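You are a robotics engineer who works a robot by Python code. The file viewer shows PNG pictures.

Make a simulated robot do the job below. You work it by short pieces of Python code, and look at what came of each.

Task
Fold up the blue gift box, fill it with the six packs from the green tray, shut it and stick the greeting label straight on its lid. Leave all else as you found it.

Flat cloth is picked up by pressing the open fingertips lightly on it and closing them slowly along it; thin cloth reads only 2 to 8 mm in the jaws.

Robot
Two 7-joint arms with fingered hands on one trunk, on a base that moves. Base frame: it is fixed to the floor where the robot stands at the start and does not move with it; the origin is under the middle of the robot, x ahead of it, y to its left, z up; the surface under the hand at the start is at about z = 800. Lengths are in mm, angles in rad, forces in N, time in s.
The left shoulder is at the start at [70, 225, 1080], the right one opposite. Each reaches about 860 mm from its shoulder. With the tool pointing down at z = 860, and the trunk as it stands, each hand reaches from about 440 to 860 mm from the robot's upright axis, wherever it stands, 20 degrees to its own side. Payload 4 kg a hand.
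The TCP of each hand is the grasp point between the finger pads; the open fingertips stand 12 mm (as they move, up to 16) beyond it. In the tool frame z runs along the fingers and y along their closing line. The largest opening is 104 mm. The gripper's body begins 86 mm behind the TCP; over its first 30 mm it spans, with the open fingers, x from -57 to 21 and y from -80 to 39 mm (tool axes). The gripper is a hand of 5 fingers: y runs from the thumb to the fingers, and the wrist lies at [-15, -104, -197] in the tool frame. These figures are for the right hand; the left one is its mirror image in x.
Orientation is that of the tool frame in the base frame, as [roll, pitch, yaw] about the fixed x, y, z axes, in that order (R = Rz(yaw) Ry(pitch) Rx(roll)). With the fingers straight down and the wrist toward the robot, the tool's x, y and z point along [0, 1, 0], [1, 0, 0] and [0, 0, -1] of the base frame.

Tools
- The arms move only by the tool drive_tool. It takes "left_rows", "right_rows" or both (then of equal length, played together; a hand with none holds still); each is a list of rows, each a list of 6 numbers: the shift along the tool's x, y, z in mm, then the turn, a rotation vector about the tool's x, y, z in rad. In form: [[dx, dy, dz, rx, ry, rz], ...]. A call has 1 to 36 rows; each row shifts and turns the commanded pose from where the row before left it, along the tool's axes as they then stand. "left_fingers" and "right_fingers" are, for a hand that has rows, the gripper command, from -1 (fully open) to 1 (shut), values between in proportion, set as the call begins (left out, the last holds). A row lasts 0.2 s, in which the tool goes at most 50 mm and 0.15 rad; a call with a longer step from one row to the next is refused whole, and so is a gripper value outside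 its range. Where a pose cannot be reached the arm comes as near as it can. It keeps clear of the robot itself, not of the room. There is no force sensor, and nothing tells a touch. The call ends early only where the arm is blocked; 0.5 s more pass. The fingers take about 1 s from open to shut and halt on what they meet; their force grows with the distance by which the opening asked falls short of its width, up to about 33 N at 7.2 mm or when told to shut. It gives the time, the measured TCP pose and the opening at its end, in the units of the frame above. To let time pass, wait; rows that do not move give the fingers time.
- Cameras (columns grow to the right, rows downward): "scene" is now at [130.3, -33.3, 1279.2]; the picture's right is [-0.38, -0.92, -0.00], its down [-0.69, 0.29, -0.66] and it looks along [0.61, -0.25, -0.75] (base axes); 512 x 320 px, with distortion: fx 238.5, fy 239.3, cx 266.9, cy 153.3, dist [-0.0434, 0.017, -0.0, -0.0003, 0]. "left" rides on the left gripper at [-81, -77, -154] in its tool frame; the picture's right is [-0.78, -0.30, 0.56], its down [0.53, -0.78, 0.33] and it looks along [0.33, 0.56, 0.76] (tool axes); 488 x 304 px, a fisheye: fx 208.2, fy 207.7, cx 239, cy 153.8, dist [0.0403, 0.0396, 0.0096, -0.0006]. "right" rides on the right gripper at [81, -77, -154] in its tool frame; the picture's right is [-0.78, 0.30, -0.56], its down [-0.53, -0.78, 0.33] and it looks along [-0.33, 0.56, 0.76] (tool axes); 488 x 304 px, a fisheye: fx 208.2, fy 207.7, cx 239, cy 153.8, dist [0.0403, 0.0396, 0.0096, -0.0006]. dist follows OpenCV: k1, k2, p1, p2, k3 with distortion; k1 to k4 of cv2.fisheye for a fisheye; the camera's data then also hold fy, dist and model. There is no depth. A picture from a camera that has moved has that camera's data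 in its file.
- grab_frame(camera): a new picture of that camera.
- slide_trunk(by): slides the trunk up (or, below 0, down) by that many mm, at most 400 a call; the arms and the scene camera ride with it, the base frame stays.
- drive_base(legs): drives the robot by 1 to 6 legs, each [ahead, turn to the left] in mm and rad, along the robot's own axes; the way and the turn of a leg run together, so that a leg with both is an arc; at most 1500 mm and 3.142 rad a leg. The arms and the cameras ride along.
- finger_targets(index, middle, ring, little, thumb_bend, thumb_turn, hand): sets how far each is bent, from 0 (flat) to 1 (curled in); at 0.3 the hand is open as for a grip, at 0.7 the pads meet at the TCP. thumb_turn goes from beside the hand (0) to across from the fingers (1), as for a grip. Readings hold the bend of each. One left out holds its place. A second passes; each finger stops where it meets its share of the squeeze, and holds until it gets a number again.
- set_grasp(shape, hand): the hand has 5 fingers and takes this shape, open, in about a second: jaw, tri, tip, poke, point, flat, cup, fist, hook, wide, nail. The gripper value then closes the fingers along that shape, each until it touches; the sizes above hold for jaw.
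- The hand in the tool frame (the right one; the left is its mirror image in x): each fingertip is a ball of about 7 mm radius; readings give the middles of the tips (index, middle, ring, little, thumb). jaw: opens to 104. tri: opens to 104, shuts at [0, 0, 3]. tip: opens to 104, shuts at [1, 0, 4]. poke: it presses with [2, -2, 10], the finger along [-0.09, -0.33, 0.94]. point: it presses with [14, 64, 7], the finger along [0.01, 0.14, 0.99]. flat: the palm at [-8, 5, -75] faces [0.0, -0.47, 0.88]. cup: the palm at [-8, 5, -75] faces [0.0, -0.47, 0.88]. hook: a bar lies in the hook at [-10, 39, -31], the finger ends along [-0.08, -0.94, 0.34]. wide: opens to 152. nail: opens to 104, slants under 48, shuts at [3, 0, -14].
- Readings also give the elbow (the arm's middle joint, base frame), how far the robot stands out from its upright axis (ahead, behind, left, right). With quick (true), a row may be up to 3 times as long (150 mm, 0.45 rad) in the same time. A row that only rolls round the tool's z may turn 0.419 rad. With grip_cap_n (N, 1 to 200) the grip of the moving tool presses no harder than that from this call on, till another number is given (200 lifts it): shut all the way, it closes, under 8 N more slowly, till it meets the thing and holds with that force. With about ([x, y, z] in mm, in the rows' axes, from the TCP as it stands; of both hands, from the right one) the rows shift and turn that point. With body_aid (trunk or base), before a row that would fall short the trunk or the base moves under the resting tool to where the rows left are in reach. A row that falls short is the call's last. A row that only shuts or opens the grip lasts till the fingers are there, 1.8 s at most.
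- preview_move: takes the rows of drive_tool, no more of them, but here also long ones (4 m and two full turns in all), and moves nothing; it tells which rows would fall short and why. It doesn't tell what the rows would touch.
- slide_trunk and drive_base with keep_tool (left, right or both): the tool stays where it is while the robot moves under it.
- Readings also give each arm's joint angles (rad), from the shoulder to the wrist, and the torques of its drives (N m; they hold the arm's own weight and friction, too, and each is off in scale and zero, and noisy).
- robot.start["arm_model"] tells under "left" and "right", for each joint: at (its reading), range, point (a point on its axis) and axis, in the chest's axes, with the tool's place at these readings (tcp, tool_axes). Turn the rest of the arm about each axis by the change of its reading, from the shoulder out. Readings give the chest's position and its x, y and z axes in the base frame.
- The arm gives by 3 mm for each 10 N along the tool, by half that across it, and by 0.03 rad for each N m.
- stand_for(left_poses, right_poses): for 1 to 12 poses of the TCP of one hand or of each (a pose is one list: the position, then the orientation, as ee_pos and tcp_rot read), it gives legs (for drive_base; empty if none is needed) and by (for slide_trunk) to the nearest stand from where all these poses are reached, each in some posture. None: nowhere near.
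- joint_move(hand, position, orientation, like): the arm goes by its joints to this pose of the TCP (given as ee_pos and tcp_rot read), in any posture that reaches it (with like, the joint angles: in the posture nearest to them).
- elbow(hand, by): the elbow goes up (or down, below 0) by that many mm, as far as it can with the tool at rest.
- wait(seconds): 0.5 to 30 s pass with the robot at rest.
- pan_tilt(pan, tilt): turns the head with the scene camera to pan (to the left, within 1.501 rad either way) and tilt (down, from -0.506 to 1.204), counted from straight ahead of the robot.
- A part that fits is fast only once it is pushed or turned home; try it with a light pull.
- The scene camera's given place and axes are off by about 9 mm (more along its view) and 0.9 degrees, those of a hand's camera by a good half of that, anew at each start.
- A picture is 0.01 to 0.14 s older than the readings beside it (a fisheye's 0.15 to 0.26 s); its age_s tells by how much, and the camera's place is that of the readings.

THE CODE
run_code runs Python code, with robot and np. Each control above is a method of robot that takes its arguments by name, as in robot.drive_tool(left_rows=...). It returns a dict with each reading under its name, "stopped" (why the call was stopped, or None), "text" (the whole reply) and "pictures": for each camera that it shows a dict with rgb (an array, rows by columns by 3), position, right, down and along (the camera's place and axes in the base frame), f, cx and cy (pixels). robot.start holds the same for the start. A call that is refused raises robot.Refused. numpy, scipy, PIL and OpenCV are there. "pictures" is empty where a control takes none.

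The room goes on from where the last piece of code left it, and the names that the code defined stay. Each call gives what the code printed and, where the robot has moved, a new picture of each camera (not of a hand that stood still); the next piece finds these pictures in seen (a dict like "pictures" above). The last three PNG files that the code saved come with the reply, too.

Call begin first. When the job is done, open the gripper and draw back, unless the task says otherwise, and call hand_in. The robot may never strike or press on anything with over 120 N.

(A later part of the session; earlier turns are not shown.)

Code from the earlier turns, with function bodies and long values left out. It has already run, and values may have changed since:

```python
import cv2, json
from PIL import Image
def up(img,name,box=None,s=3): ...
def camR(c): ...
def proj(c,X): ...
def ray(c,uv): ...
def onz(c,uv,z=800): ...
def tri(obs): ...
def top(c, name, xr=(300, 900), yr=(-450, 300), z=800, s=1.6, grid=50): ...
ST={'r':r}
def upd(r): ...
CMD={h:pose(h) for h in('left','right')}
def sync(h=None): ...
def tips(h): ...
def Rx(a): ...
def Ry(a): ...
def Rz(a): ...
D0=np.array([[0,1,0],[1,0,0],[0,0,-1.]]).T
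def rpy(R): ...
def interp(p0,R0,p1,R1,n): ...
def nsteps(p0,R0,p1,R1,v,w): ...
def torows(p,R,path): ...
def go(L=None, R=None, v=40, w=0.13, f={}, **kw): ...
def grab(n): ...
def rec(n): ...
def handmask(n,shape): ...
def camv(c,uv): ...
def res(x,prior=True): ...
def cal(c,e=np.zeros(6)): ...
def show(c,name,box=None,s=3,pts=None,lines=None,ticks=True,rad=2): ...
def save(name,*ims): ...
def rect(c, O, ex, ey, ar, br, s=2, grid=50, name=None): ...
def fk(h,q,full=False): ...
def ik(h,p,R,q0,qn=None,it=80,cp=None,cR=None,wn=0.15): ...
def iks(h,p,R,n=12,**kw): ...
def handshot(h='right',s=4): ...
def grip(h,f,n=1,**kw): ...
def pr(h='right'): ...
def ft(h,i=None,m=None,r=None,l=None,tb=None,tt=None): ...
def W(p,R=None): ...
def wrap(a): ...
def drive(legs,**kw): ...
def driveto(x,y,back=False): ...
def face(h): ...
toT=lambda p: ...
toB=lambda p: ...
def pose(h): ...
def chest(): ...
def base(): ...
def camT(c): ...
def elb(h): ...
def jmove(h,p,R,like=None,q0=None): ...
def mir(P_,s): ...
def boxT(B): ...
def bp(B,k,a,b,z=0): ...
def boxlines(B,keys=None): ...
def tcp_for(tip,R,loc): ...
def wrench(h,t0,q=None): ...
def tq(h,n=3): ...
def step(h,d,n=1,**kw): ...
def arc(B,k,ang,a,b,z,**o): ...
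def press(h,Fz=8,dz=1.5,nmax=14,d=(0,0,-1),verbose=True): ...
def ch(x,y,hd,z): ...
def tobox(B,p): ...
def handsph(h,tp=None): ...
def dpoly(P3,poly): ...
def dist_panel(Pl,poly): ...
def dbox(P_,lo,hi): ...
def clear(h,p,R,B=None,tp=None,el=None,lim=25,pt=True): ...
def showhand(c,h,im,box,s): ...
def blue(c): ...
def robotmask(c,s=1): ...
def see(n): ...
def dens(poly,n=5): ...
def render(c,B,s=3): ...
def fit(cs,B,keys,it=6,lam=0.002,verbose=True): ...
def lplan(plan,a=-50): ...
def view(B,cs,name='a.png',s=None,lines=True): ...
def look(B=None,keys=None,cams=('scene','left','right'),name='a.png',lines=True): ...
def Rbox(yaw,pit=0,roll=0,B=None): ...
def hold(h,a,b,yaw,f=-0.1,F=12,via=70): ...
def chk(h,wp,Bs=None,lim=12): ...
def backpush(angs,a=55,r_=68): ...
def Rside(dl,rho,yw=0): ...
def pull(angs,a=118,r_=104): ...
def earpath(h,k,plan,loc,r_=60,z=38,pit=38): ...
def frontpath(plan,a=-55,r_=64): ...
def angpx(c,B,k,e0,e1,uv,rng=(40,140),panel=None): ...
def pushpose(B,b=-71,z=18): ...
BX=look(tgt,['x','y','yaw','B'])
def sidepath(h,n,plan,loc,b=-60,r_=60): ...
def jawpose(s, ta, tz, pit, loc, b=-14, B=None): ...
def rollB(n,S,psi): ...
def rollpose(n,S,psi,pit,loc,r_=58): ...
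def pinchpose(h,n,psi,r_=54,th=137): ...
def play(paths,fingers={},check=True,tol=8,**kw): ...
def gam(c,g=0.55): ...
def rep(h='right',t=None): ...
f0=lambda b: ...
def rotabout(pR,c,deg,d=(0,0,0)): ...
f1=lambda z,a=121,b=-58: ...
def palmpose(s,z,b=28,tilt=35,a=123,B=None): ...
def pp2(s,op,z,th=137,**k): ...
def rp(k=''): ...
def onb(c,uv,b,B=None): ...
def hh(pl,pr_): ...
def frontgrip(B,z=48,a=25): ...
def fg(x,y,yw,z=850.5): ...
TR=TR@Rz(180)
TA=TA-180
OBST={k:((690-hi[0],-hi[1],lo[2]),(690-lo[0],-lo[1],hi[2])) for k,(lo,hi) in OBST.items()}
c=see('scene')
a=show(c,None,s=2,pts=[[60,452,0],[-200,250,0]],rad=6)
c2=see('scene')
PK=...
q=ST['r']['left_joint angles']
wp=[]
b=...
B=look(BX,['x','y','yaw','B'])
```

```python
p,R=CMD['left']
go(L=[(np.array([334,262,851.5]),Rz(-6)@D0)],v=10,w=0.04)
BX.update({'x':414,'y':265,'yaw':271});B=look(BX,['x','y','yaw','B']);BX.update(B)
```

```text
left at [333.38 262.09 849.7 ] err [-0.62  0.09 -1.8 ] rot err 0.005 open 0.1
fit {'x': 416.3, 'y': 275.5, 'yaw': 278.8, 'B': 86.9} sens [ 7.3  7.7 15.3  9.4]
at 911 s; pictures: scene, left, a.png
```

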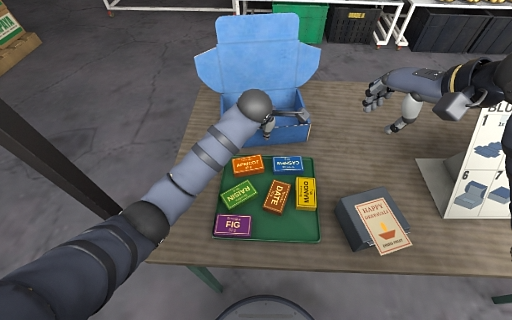

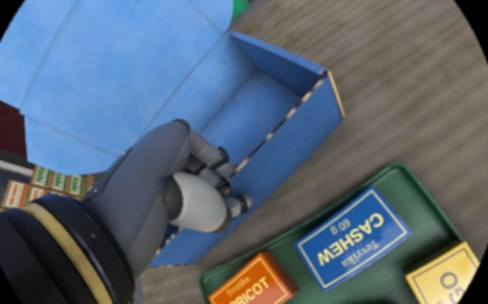

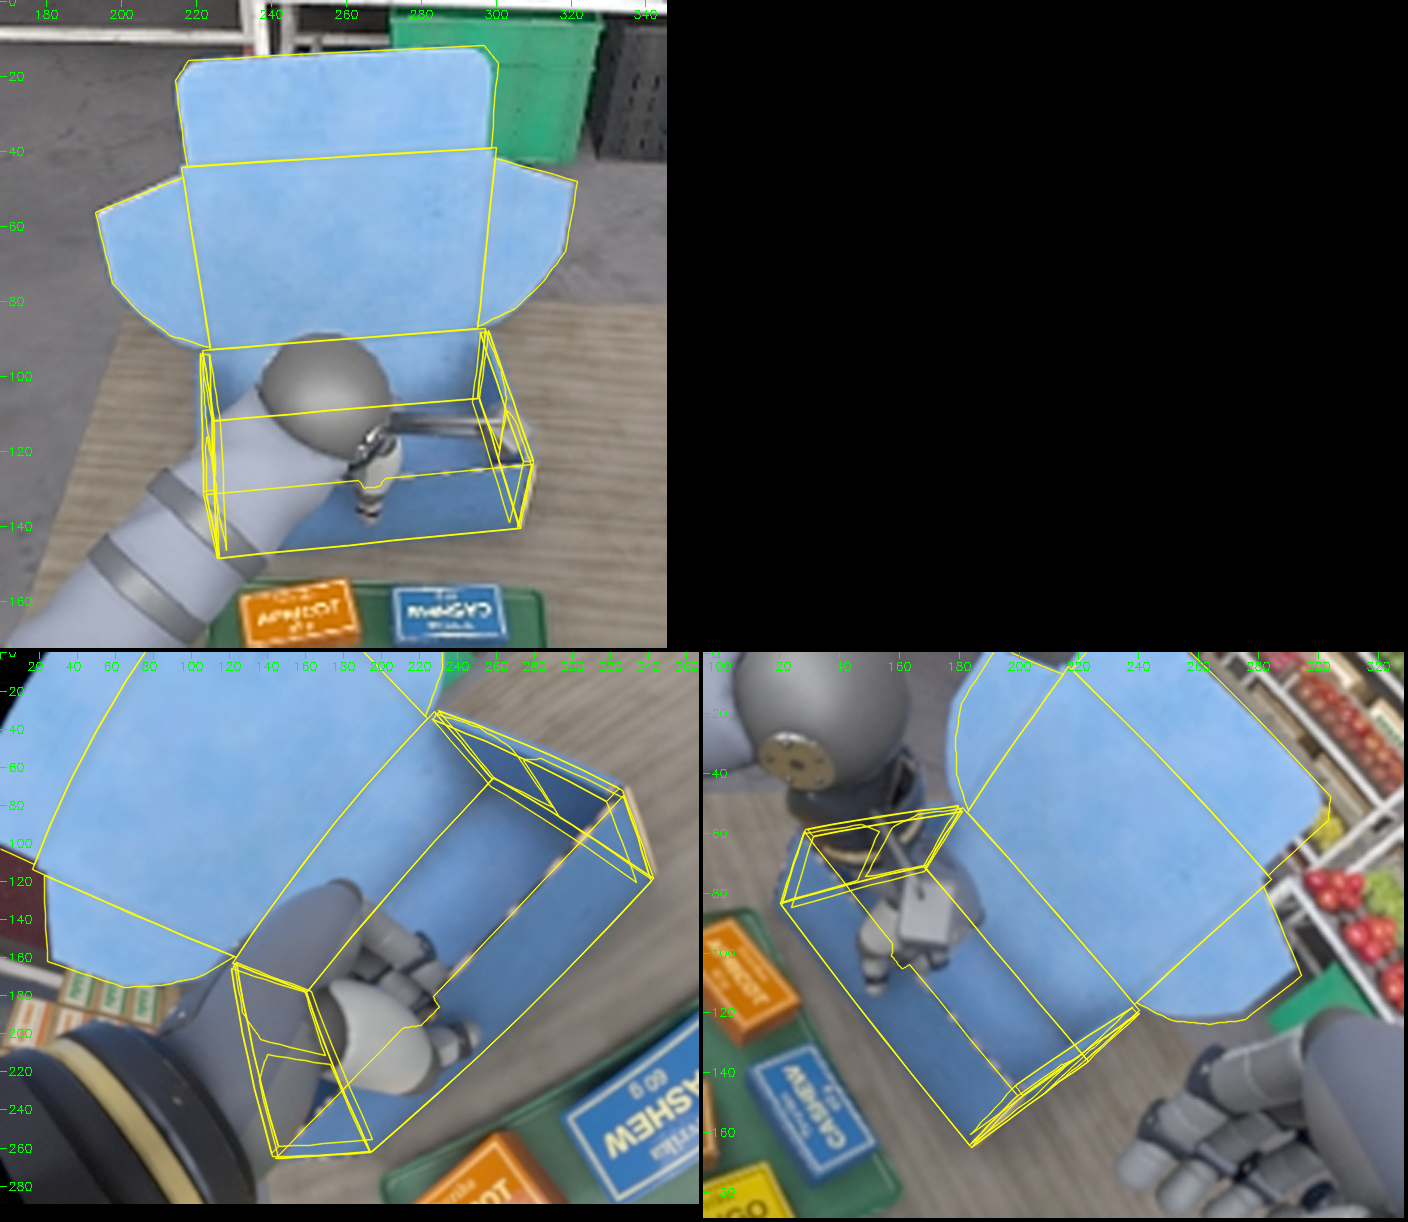

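```python
go(L=[(np.array([334,262,851.5]),Rz(-14.5)@D0)],v=10,w=0.04)
grip('left',0.2,5)
go(L=[(np.array([334,262,925]),None),(np.array([260,440,960.]),Rz(-45)@D0)],v=30)
BX.update({'x':416,'y':263,'yaw':270.5});B=look(BX,['x','y','yaw','B']);BX.update(B)
ims=[top(c,None,(20,320),(100,420),835,2) for c in ST['cs']];save('b.png',*ims)
```

```text
left at [332.84 262.13 849.5 ] err [-1.16  0.13 -2.  ] rot err 0.005 open 0.1
left at [261.59 442.56 958.7 ] err [ 1.59  2.56 -1.3 ] rot err 0.002 open 40.8
fit {'x': 413.5, 'y': 259.3, 'yaw': 267.4, 'B': 87.9} sens [ 4.6  5.3 10.5  7.7]
at 917 s; pictures: scene, left, a.png, b.png
```

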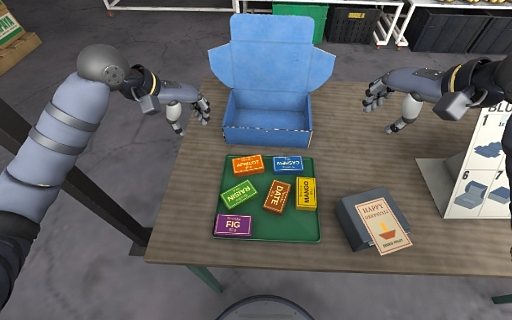

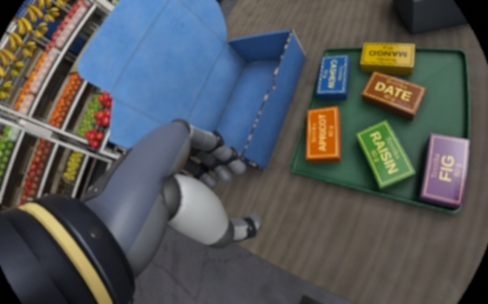

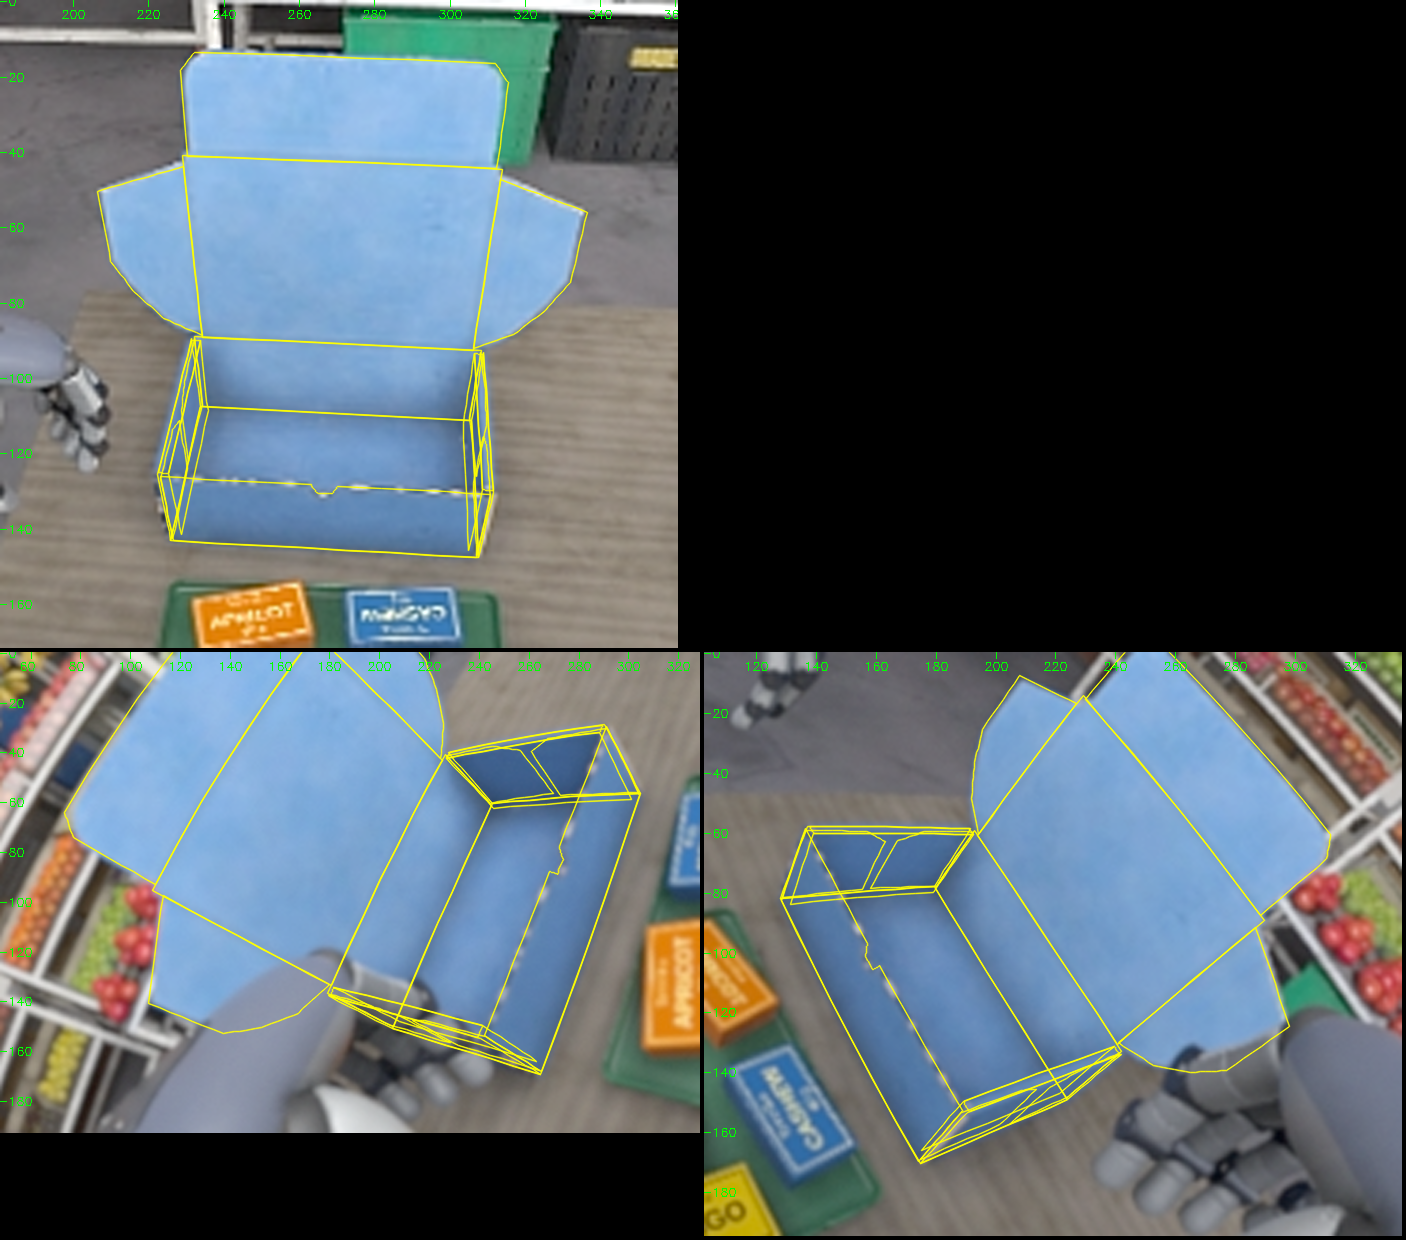

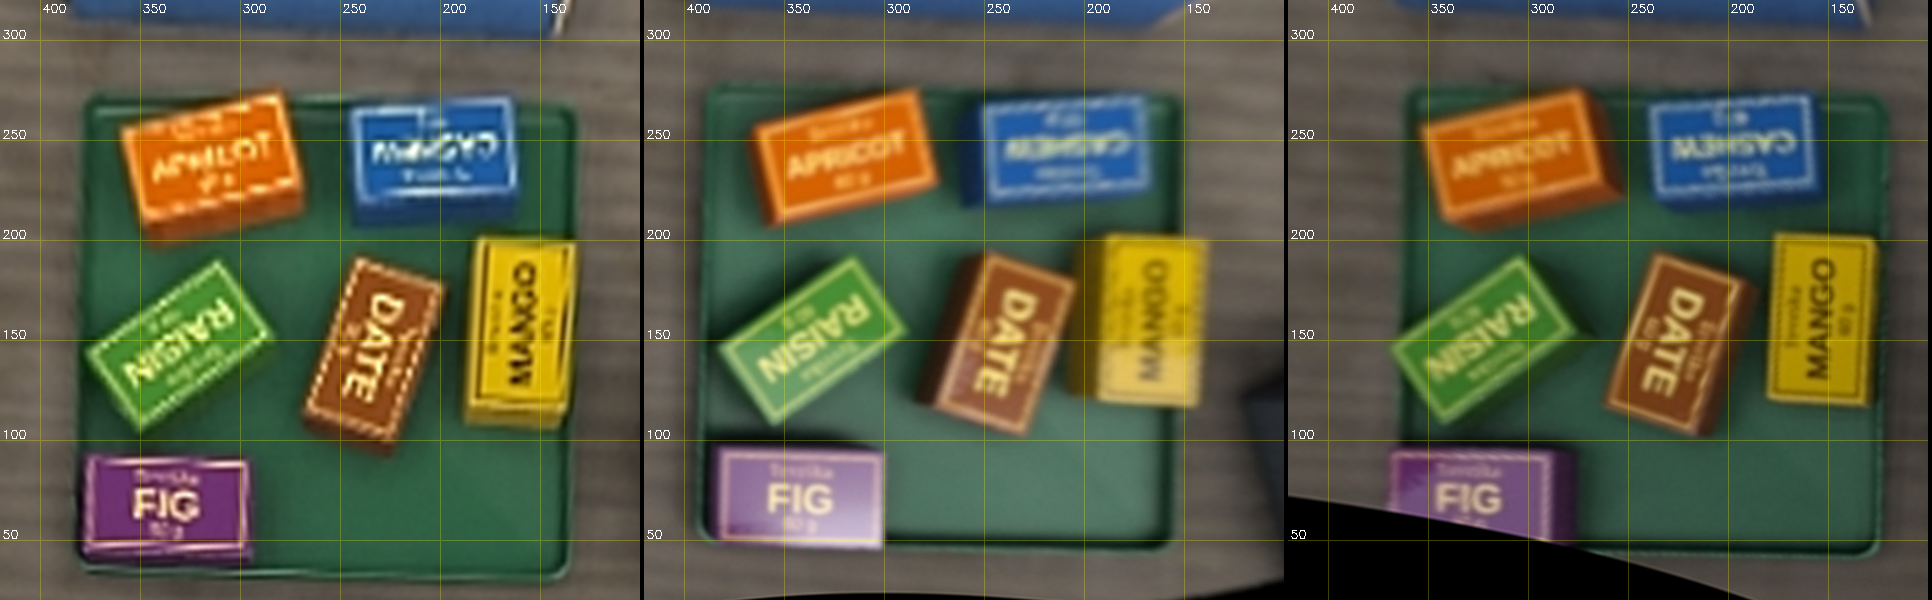

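```python
cs=ST['cs']
def gr(c,x,y,z,r=36): 
    im=top(c,None,(x-r,x+r),(y-r,y+r),z,2,grid=0).astype(np.float32).mean(2);im=cv2.GaussianBlur(im,(0,0),2);return im-cv2.GaussianBlur(im,(0,0),10)
for k,(x,y,yw) in PK.items():
    out=[]
    for z in (820,826,832):
        a,b,s_=gr(cs[1],x,y,z,34),gr(cs[2],x,y,z,20),gr(cs[0],x,y,z,20)
        o=[]
        for t_ in(b,s_):
            m=cv2.matchTemplate(a,t_,cv2.TM_CCOEFF_NORMED);i,j=np.unravel_index(m.argmax(),m.shape);o.append((-(i-28)/2,-(j-28)/2,round(float(m.max()),2)))
        out.append((z,o))
    print(k,out)
ims=[top(c,None,(20,320),(100,420),826,2,grid=25) for c in cs];save('b.png',*ims)
```

```text
CASHEW [(820, [(np.float64(-2.5), np.float64(-7.0), 0.89), (np.float64(-4.5), np.float64(-4.5), 0.74)]), (826, [(np.float64(-1.5), np.float64(0.5), 0.92), (np.float64(-2.0), np.float64(-0.5), 0.75)]), (832, [(np.float64(-1.0), np.float64(7.5), 0.9), (np.float64(0.0), np.float64(4.0), 0.73)])]
APRICOT [(820, [(np.float64(-2.0), np.float64(-6.5), 0.91), (np.float64(-4.5), np.float64(-3.5), 0.79)]), (826, [(np.float64(-1.5), np.float64(1.0), 0.92), (np.float64(-2.5), np.float64(0.0), 0.79)]), (832, [(np.float64(-0.5), np.float64(7.5), 0.9), (np.float64(0.0), np.float64(3.0), 0.78)])]
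MANGO [(820, [(np.float64(-3.0), np.float64(-7.0), 0.89), (np.float64(-6.0), np.float64(-5.0), 0.68)]), (826, [(np.float64(-2.5), np.float64(0.5), 0.83), (np.float64(-3.0), np.float64(-0.5), 0.68)]), (832, [(np.float64(-1.5), np.float64(8.0), 0.82), (np.float64(0.0), np.float64(4.0), 0.71)])]
DATE [(820, [(np.float64(-3.0), np.float64(-6.0), 0.93), (np.float64(-6.0), np.float64(-4.0), 0.85)]), (826, [(np.float64(-2.0), np.float64(1.0), 0.93), (np.float64(-2.5), np.float64(0.0), 0.86)]), (832, [(np.float64(-1.0), np.float64(8.0), 0.93), (np.float64(0.5), np.float64(4.0), 0.87)])]
RAISIN [(820, [(np.float64(-2.5), np.float64(-5.5), 0.93), (np.float64(-5.5), np.float64(-3.0), 0.91)]), (826, [(np.float64(-1.5), np.float64(1.5), 0.93), (np.float64(-2.5), np.float64(0.5), 0.9)]), (832, [(np.float64(-0.5), np.float64(8.0), 0.92), (np.float64(0.5), np.float64(3.5), 0.9)])]
FIG [(820, [(np.float64(-4.0), np.float64(-4.5), 0.56), (np.float64(-7.0), np.float64(-2.0), 0.84)]), (826, [(np.float64(-2.5), np.float64(2.5), 0.54), (np.float64(-3.0), np.float64(1.0), 0.8)]), (832, [(np.float64(-12.5), np.float64(-14.0), 0.51), (np.float64(1.0), np.float64(3.5), 0.74)])]
at 917 s; pictures: b.png
```

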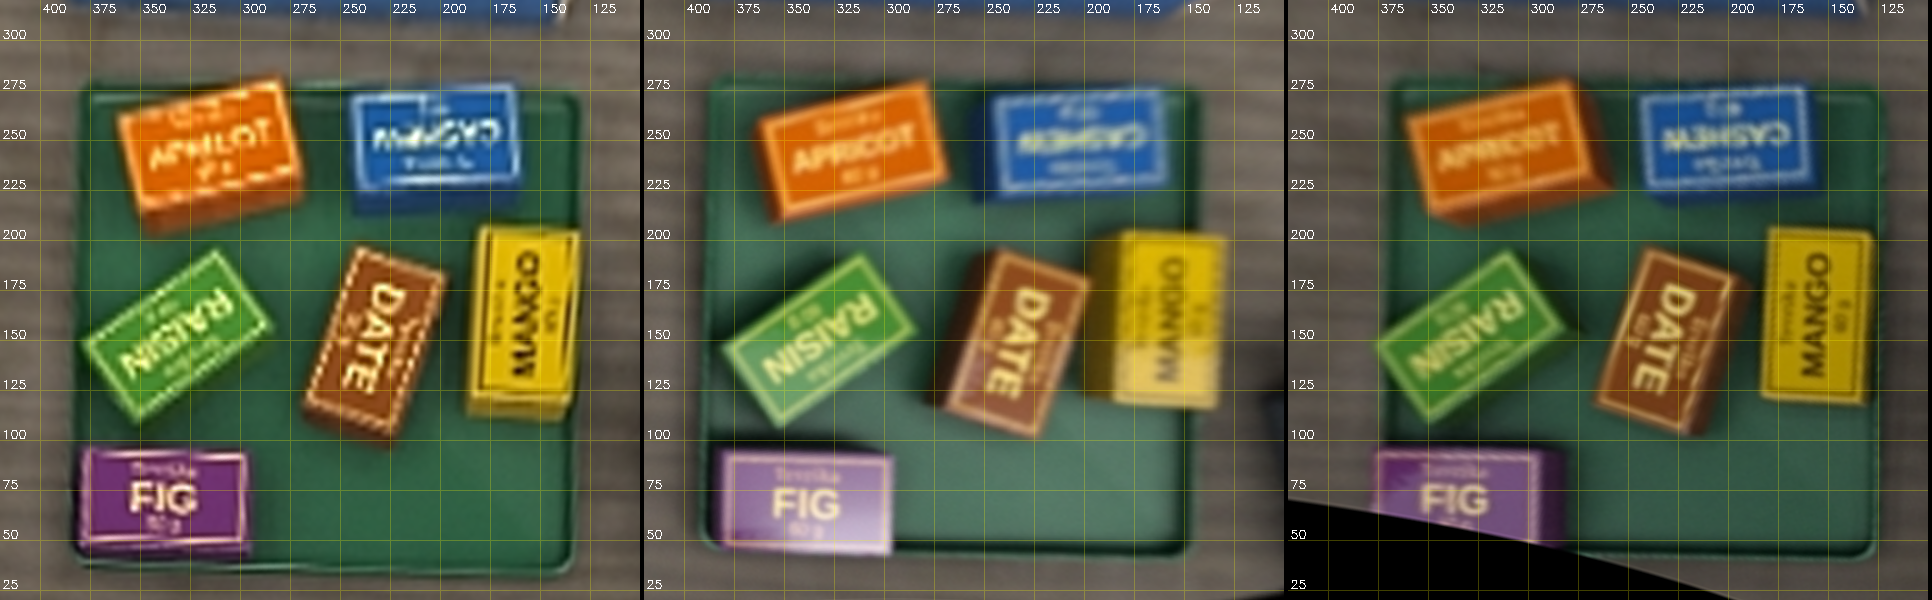

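```python
PK={'CASHEW':(248.5,202.5,-87),'APRICOT':(245,316,-77),'MANGO':(160.5,157,-3),'DATE':(148.5,233,-17.5),'RAISIN':(149.5,332,-55),'FIG':(69,339,-91)}
upd(robot.set_grasp(shape='tri',hand='left'));grip('left',-0.88,5);sync('left');pr('left')
def pkpose(k,z): x,y,yw=PK[k];R=Rz(yw)@D0;return (np.array([x,y,z])-2*R[:,0],R)
def pkline(k,z=825.5): x,y,yw=PK[k];return [np.array([x,y,z])+Rz(yw)@[u*42.5,v*26,0] for u,v in((1,1),(1,-1),(-1,-1),(-1,1),(1,1))]
def pkview(k,name='a.png'):
    ims=[]
    for n in('left','right','scene'):
        c=see(n);uv=proj(c,np.array([PK[k][0],PK[k][1],825.])[None])[0];r=90 if n=='left' else 50
        tp=tips('left')[[0,1,4]].copy();tp[:,2]=825.5
        ims.append(show(gam(c),None,(uv[0]-r,uv[1]-r,uv[0]+r,uv[1]+r),300/r,lines=[pkline(k)],pts=tp,rad=5))
    save(name,*ims)
go(L=[pkpose('CASHEW',930),pkpose('CASHEW',850)],v=30);pkview('CASHEW')
```

```text
tri 98.0 [0.32, 0.32, 0.95, 0.96, 0.32, 0.97] [[-9.0, 55.7, 3.7], [9.0, 56.0, 3.9], [24.6, -7.4, -54.8], [36.6, -9.1, -61.8], [-0.3, -57.2, 1.9]]
left at [246.13 198.62 850.2 ] err [-0.37 -3.78  0.2 ] rot err 0.003 open 98.0
at 922 s; pictures: scene, left, a.png
```

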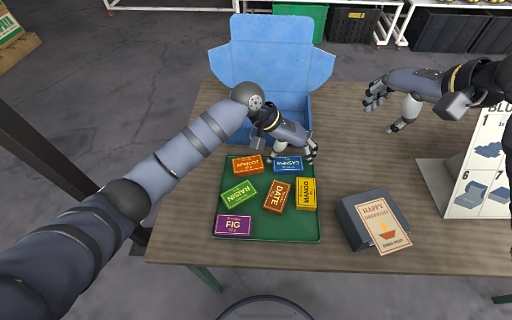

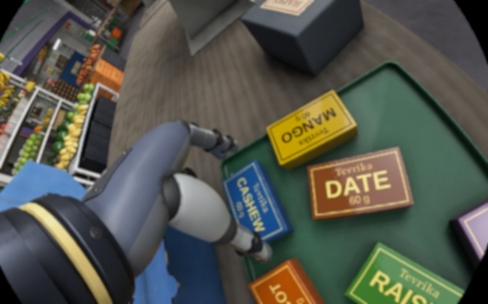

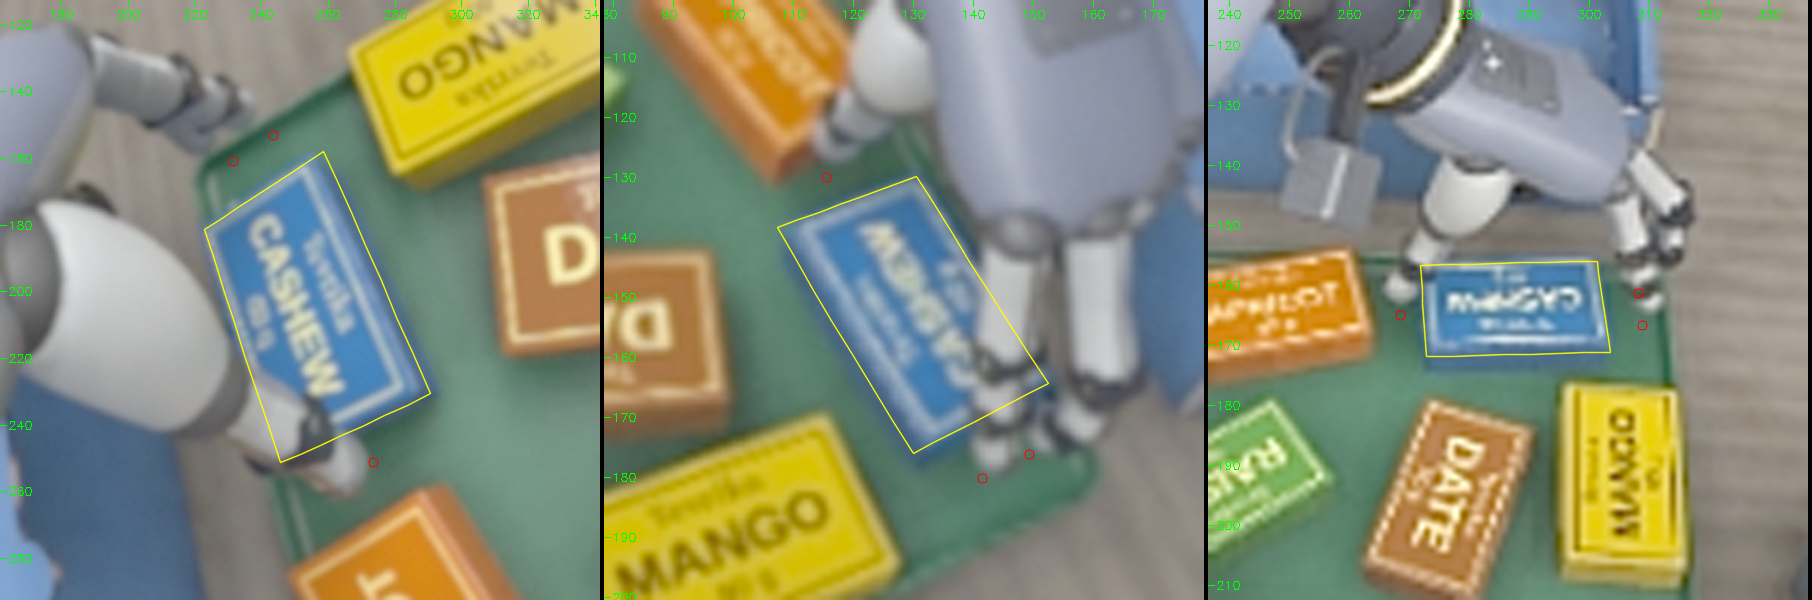

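```python
def pkpose(k,z,d=0): x,y,yw=PK[k];R=Rz(yw)@D0;return (np.array([x,y,z])+d*R[:,1],R)
def pick(k,d=0,z=819.5,f=-0.85):
    sync('left');go(L=[pkpose(k,840,d)],v=15,f={'left':f});sync('left')
    if not go(L=[pkpose(k,z,d)],v=10,tol=5): return False
    grip('left',1,6,grip_cap_n=9);op=ST['r']['left_opening'];print('opening',op,'tips z',tips('left')[[0,1,4],2],ST['r']['left_fingertips'])
    if not 76<op<90: return False
    ST['zpick']=pose('left')[0][2];p=CMD['left'][0]
    go(L=[(p+[0,0,16],None)],v=8);go(L=[(np.r_[p[:2],925],None)],v=25);return True
print(pick('CASHEW',d=-1.5))
show(gam(see('left')),'l.png',(130,70,370,304),s=4)
```

```text
left at [247.98 205.39 841.2 ] err [-0.44  1.39  1.2 ] rot err 0.005 open 95.4
left at [247.11 204.17 819.  ] err [-1.31  0.17 -0.5 ] rot err 0.009 open 95.2
opening 89.1 tips z [814.01 814.65 814.87] [[-9.5, 51.2, 5.0], [9.0, 47.0, 4.4], [23.8, -6.7, -62.1], [36.0, -7.0, -68.3], [-1.7, -49.2, 4.1]]
left at [246.9  205.15 835.2 ] err [-1.52  1.15 -0.3 ] rot err 0.009 open 89.0
left at [248.61 203.07 925.  ] err [ 0.19 -0.93  0.  ] rot err 0.009 open 89.0
True
at 927 s; pictures: scene, left, l.png
```

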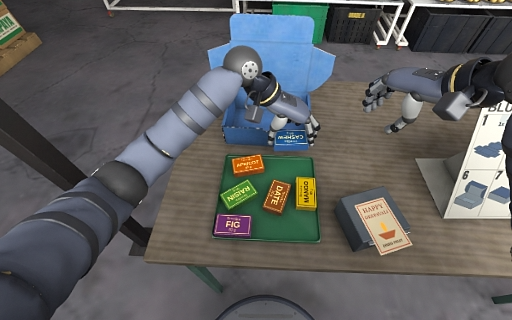

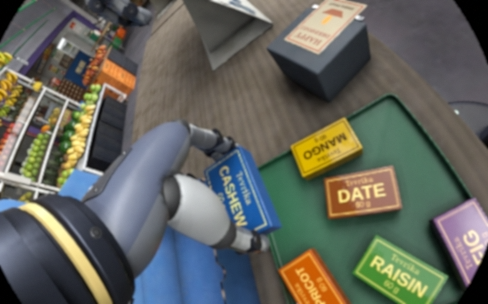

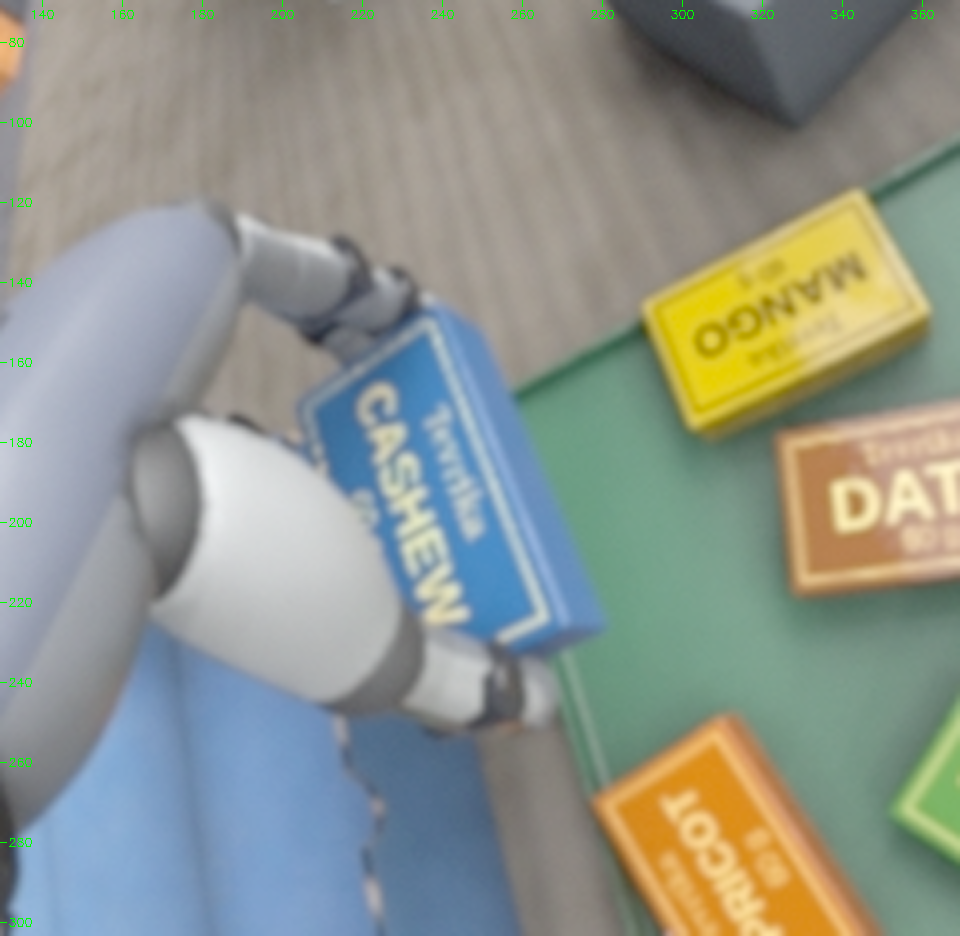

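```python
def place(a,layer,b=0):
    R=Rbox(0);zt=ST['zpick']+0.8+22.3*layer
    P_=lambda z,b_=b:(np.r_[bp(BX,'base',a,b_,0)[:2],z],R)
    if not go(L=[P_(930,-100),P_(925)],v=25,w=0.1): return False
    sync('left');go(L=[P_(zt+20)],v=15);sync('left');go(L=[P_(zt+6)],v=8);tl=tq('left',2);e0=pose('left')[0][2]-CMD['left'][0][2]
    go(L=[P_(zt-1-e0)],v=4);print('F',wrench('left',tl),'z',pose('left')[0][2],'target',zt)
    grip('left',-0.88,4);go(L=[P_(zt+25)],v=10);go(L=[P_(930),P_(935,-90)],v=25);return True
place(56,0)
look(BX,None)
```

```text
left at [410.7 205.1 921.8] err [-0.26  1.75 -3.2 ] rot err 0.007 open 89.5
left at [412.52 204.32 839.7 ] err [ 1.56  0.96 -0.1 ] rot err 0.006 open 89.5
left at [409.83 202.53 826.  ] err [-1.13 -0.83  0.2 ] rot err 0.008 open 89.5
left at [409.64 202.15 819.9 ] err [-1.32 -1.21  1.3 ] rot err 0.008 open 89.0
F [ 1.41 -0.76 -2.56] z 819.9 target 819.8
left at [407.61 203.92 846.6 ] err [-3.35  0.56  1.8 ] rot err 0.008 open 96.8
left at [319.42 206.94 933.8 ] err [-1.63 -0.5  -1.2 ] rot err 0.008 open 96.8
at 941 s; pictures: scene, left, a.png
```

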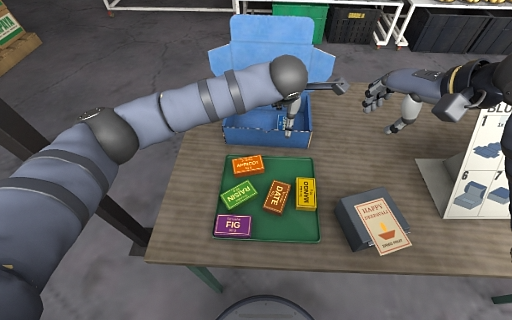

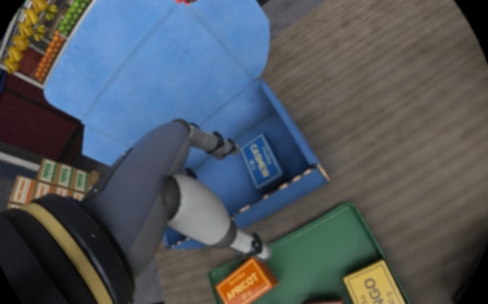

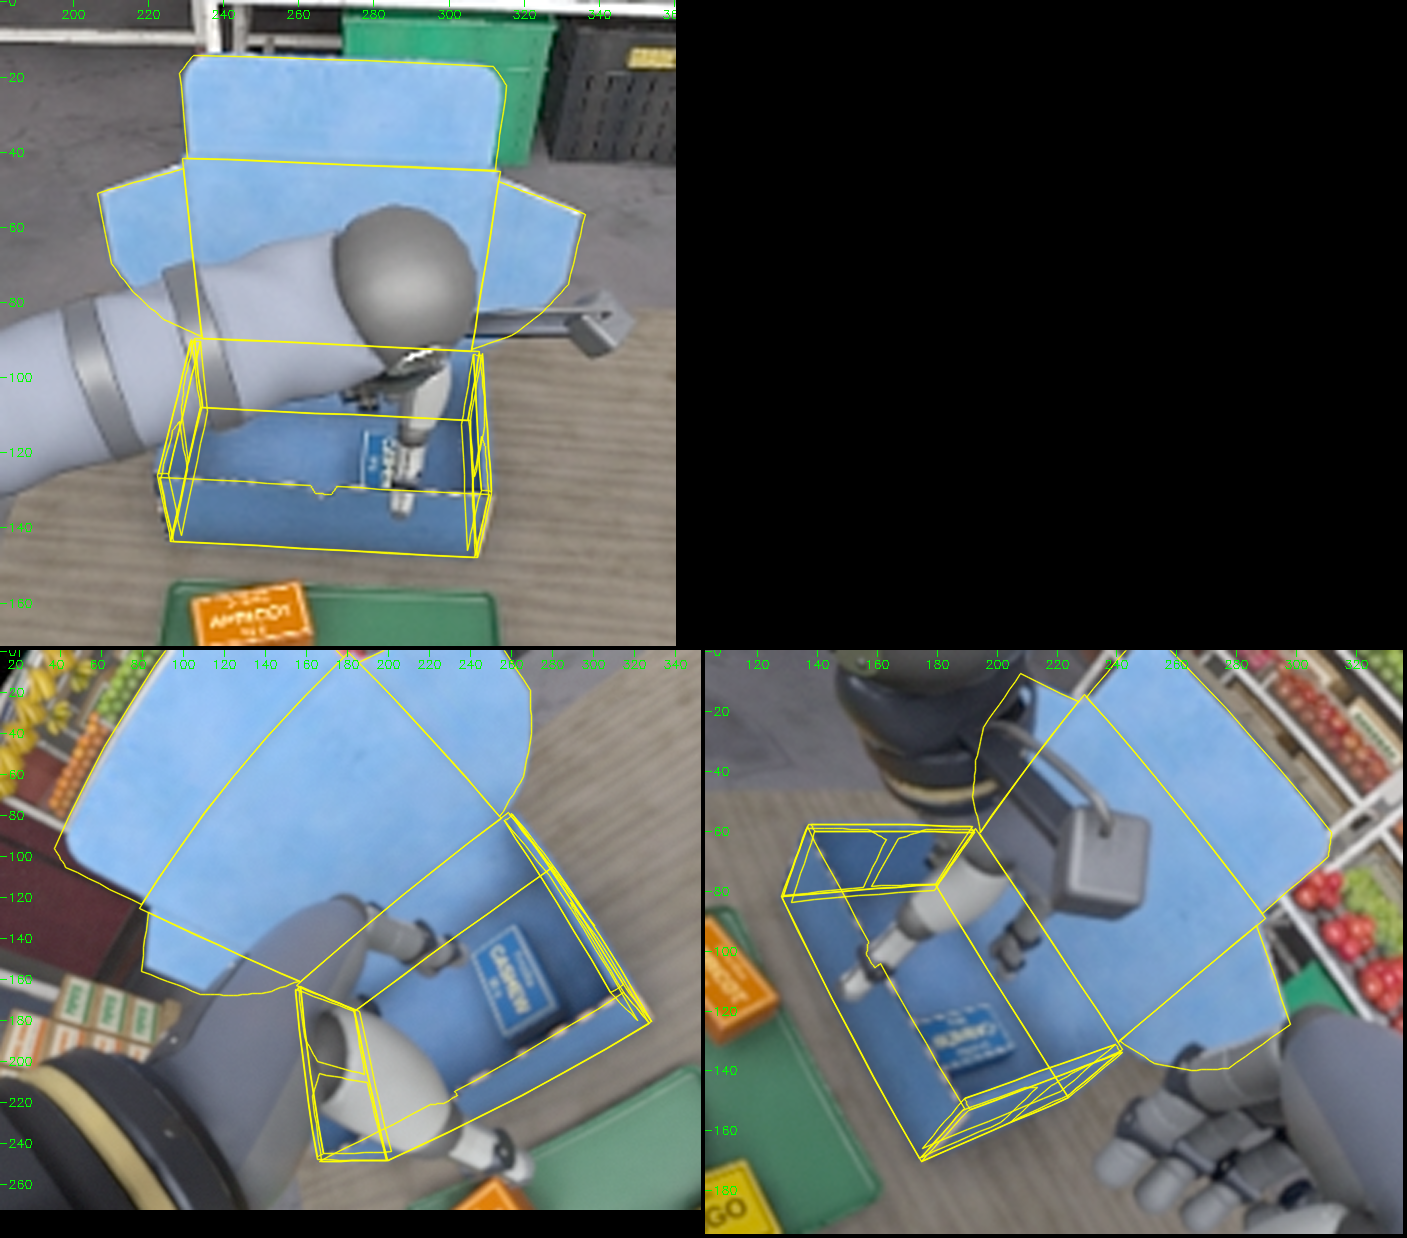

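```python
def boxtop(cs,z,name='b.png',r=(110,150),s=2.2):
    ims=[]
    for c in cs:
        xs=np.arange(r[0],-r[0],-1/s);ys=np.arange(-r[1],r[1],1/s);Bb,Aa=np.meshgrid(xs,ys,indexing='ij');R_,t_=boxT(BX)['base']
        P_=np.stack([Aa,Bb,np.full_like(Aa,z)],-1)@R_.T+t_;uv=proj(c,P_).astype(np.float32);im=cv2.remap(gam(c)['rgb'],uv[...,0],uv[...,1],cv2.INTER_CUBIC);ov=im.copy()
        for b in range(-100,101,25): y=int((r[0]-b)*s);cv2.line(ov,(0,y),(im.shape[1],y),(255,255,0),1);[cv2.putText(i,str(b),(2,y-2),0,.4,(255,255,255),1) for i in(im,ov)]
        for a in range(-150,151,25): x=int((a+r[1])*s);cv2.line(ov,(x,0),(x,im.shape[0]),(255,255,0),1);[cv2.putText(i,str(a),(x+2,12),0,.4,(255,255,255),1) for i in(im,ov)]
        ims.append(cv2.addWeighted(im,.75,ov,.25,0))
    save(name,*ims)
boxtop(ST['cs'][1:],22)
go(R=[(np.array([230,-50,1080.]),None)],v=30);print(ST['r']['left_joint angles'],elb('left'),elb('right'))
if elb('left')[2]>1120: upd(robot.elbow(hand='left',by=-100));sync('left');print(ST['r']['left_joint angles'],elb('left'))
go(L=[pkpose('APRICOT',925),pkpose('APRICOT',850)],v=30);pkview('APRICOT')
```

```text
right at [ 230.56  -55.63 1076.3 ] err [ 0.56 -5.63 -3.7 ] rot err 0.005 open 41.4
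[1.246, 0.168, -1.328, 1.517, 0.634, -1.492, 1.203] [ 109.22  518.77 1089.2 ] [ -65.59 -216.43 1017.6 ]
left at [243.83 315.33 849.8 ] err [-1.17 -0.67 -0.2 ] rot err 0.007 open 96.8
at 945 s; pictures: scene, right, left, b.png, a.png
```

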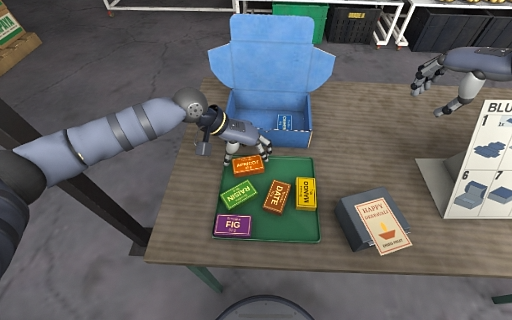

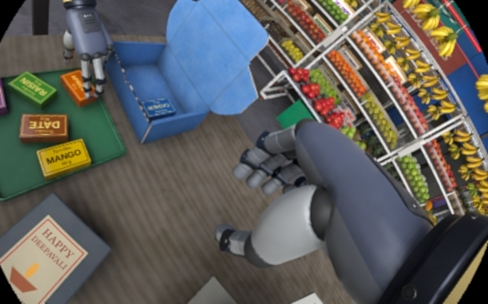

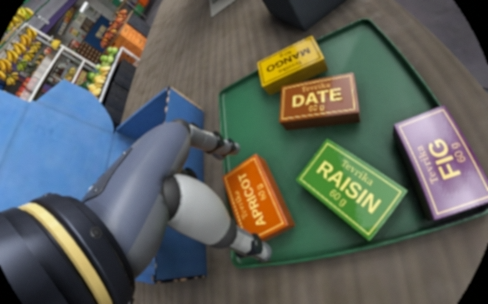

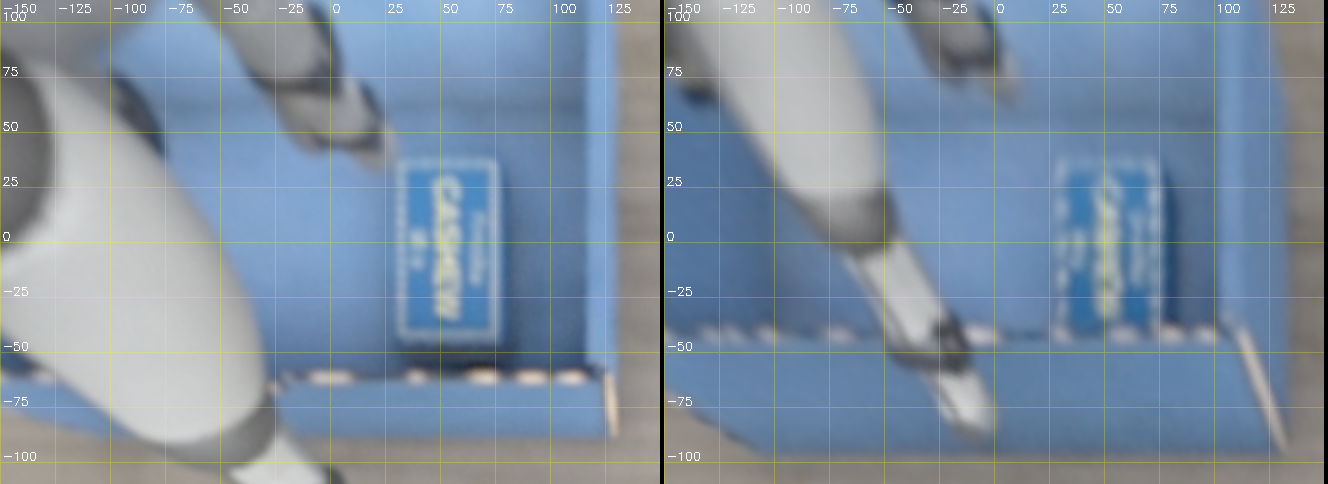

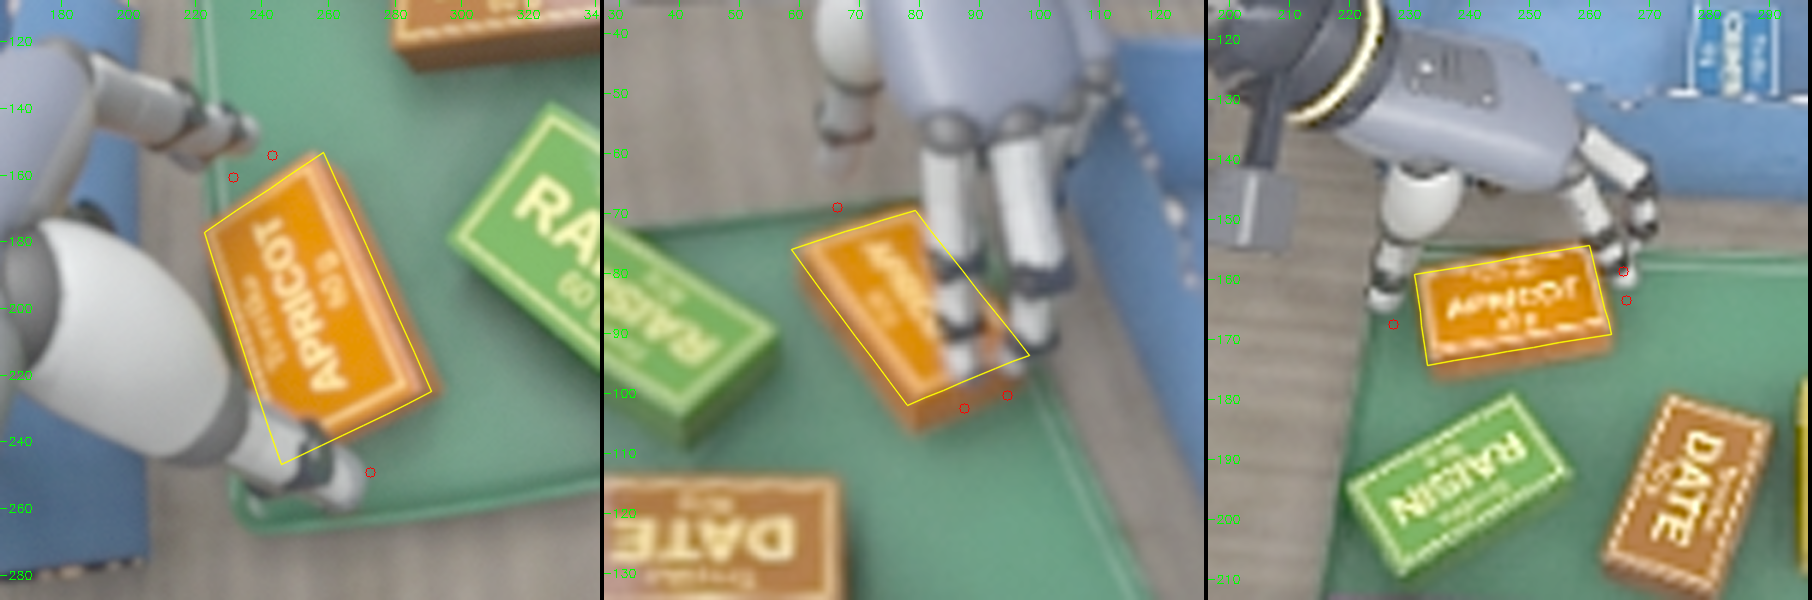

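```python
if pick('APRICOT'):
    place(-1,0)
    boxtop([see('left'),see('scene')],22)
    go(L=[pkpose('RAISIN',925),pkpose('RAISIN',850)],v=30);pkview('RAISIN')
```

```text
left at [245.29 317.36 840.2 ] err [0.29 1.36 0.2 ] rot err 0.006 open 96.2
left at [242.6  315.89 819.6 ] err [-2.4  -0.11  0.1 ] rot err 0.005 open 96.2
opening 88.8 tips z [814.7  814.94 815.93] [[-8.8, 49.2, 4.9], [9.6, 46.6, 4.6], [24.9, -7.4, -63.1], [36.1, -6.6, -68.0], [-0.6, -49.0, 3.7]]
left at [242.97 313.38 835.6 ] err [-2.03 -2.62  0.1 ] rot err 0.007 open 88.9
left at [245.95 315.26 926.5 ] err [ 0.95 -0.74  1.5 ] rot err 0.005 open 88.6
left at [415.47 261.13 926.1 ] err [1.92 0.83 1.1 ] rot err 0.007 open 88.6
left at [411.1 260.7 840. ] err [-2.45  0.4  -0.4 ] rot err 0.008 open 88.6
left at [414.06 260.27 826.6 ] err [ 0.52 -0.03  0.2 ] rot err 0.004 open 88.6
left at [415.2  258.01 820.1 ] err [ 1.65 -2.29  0.9 ] rot err 0.004 open 88.9
F [ 0.73  0.44 -2.67] z 820.1 target 820.4
left at [414.8  260.61 844.9 ] err [ 1.25  0.31 -0.5 ] rot err 0.005 open 98.1
left at [325.18 263.18 934.4 ] err [ 1.54 -1.21 -0.6 ] rot err 0.007 open 96.6
left at [148.68 331.78 849.3 ] err [-0.82 -0.22 -0.7 ] rot err 0.006 open 96.6
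at 967 s; pictures: scene, left, b.png, a.png
```

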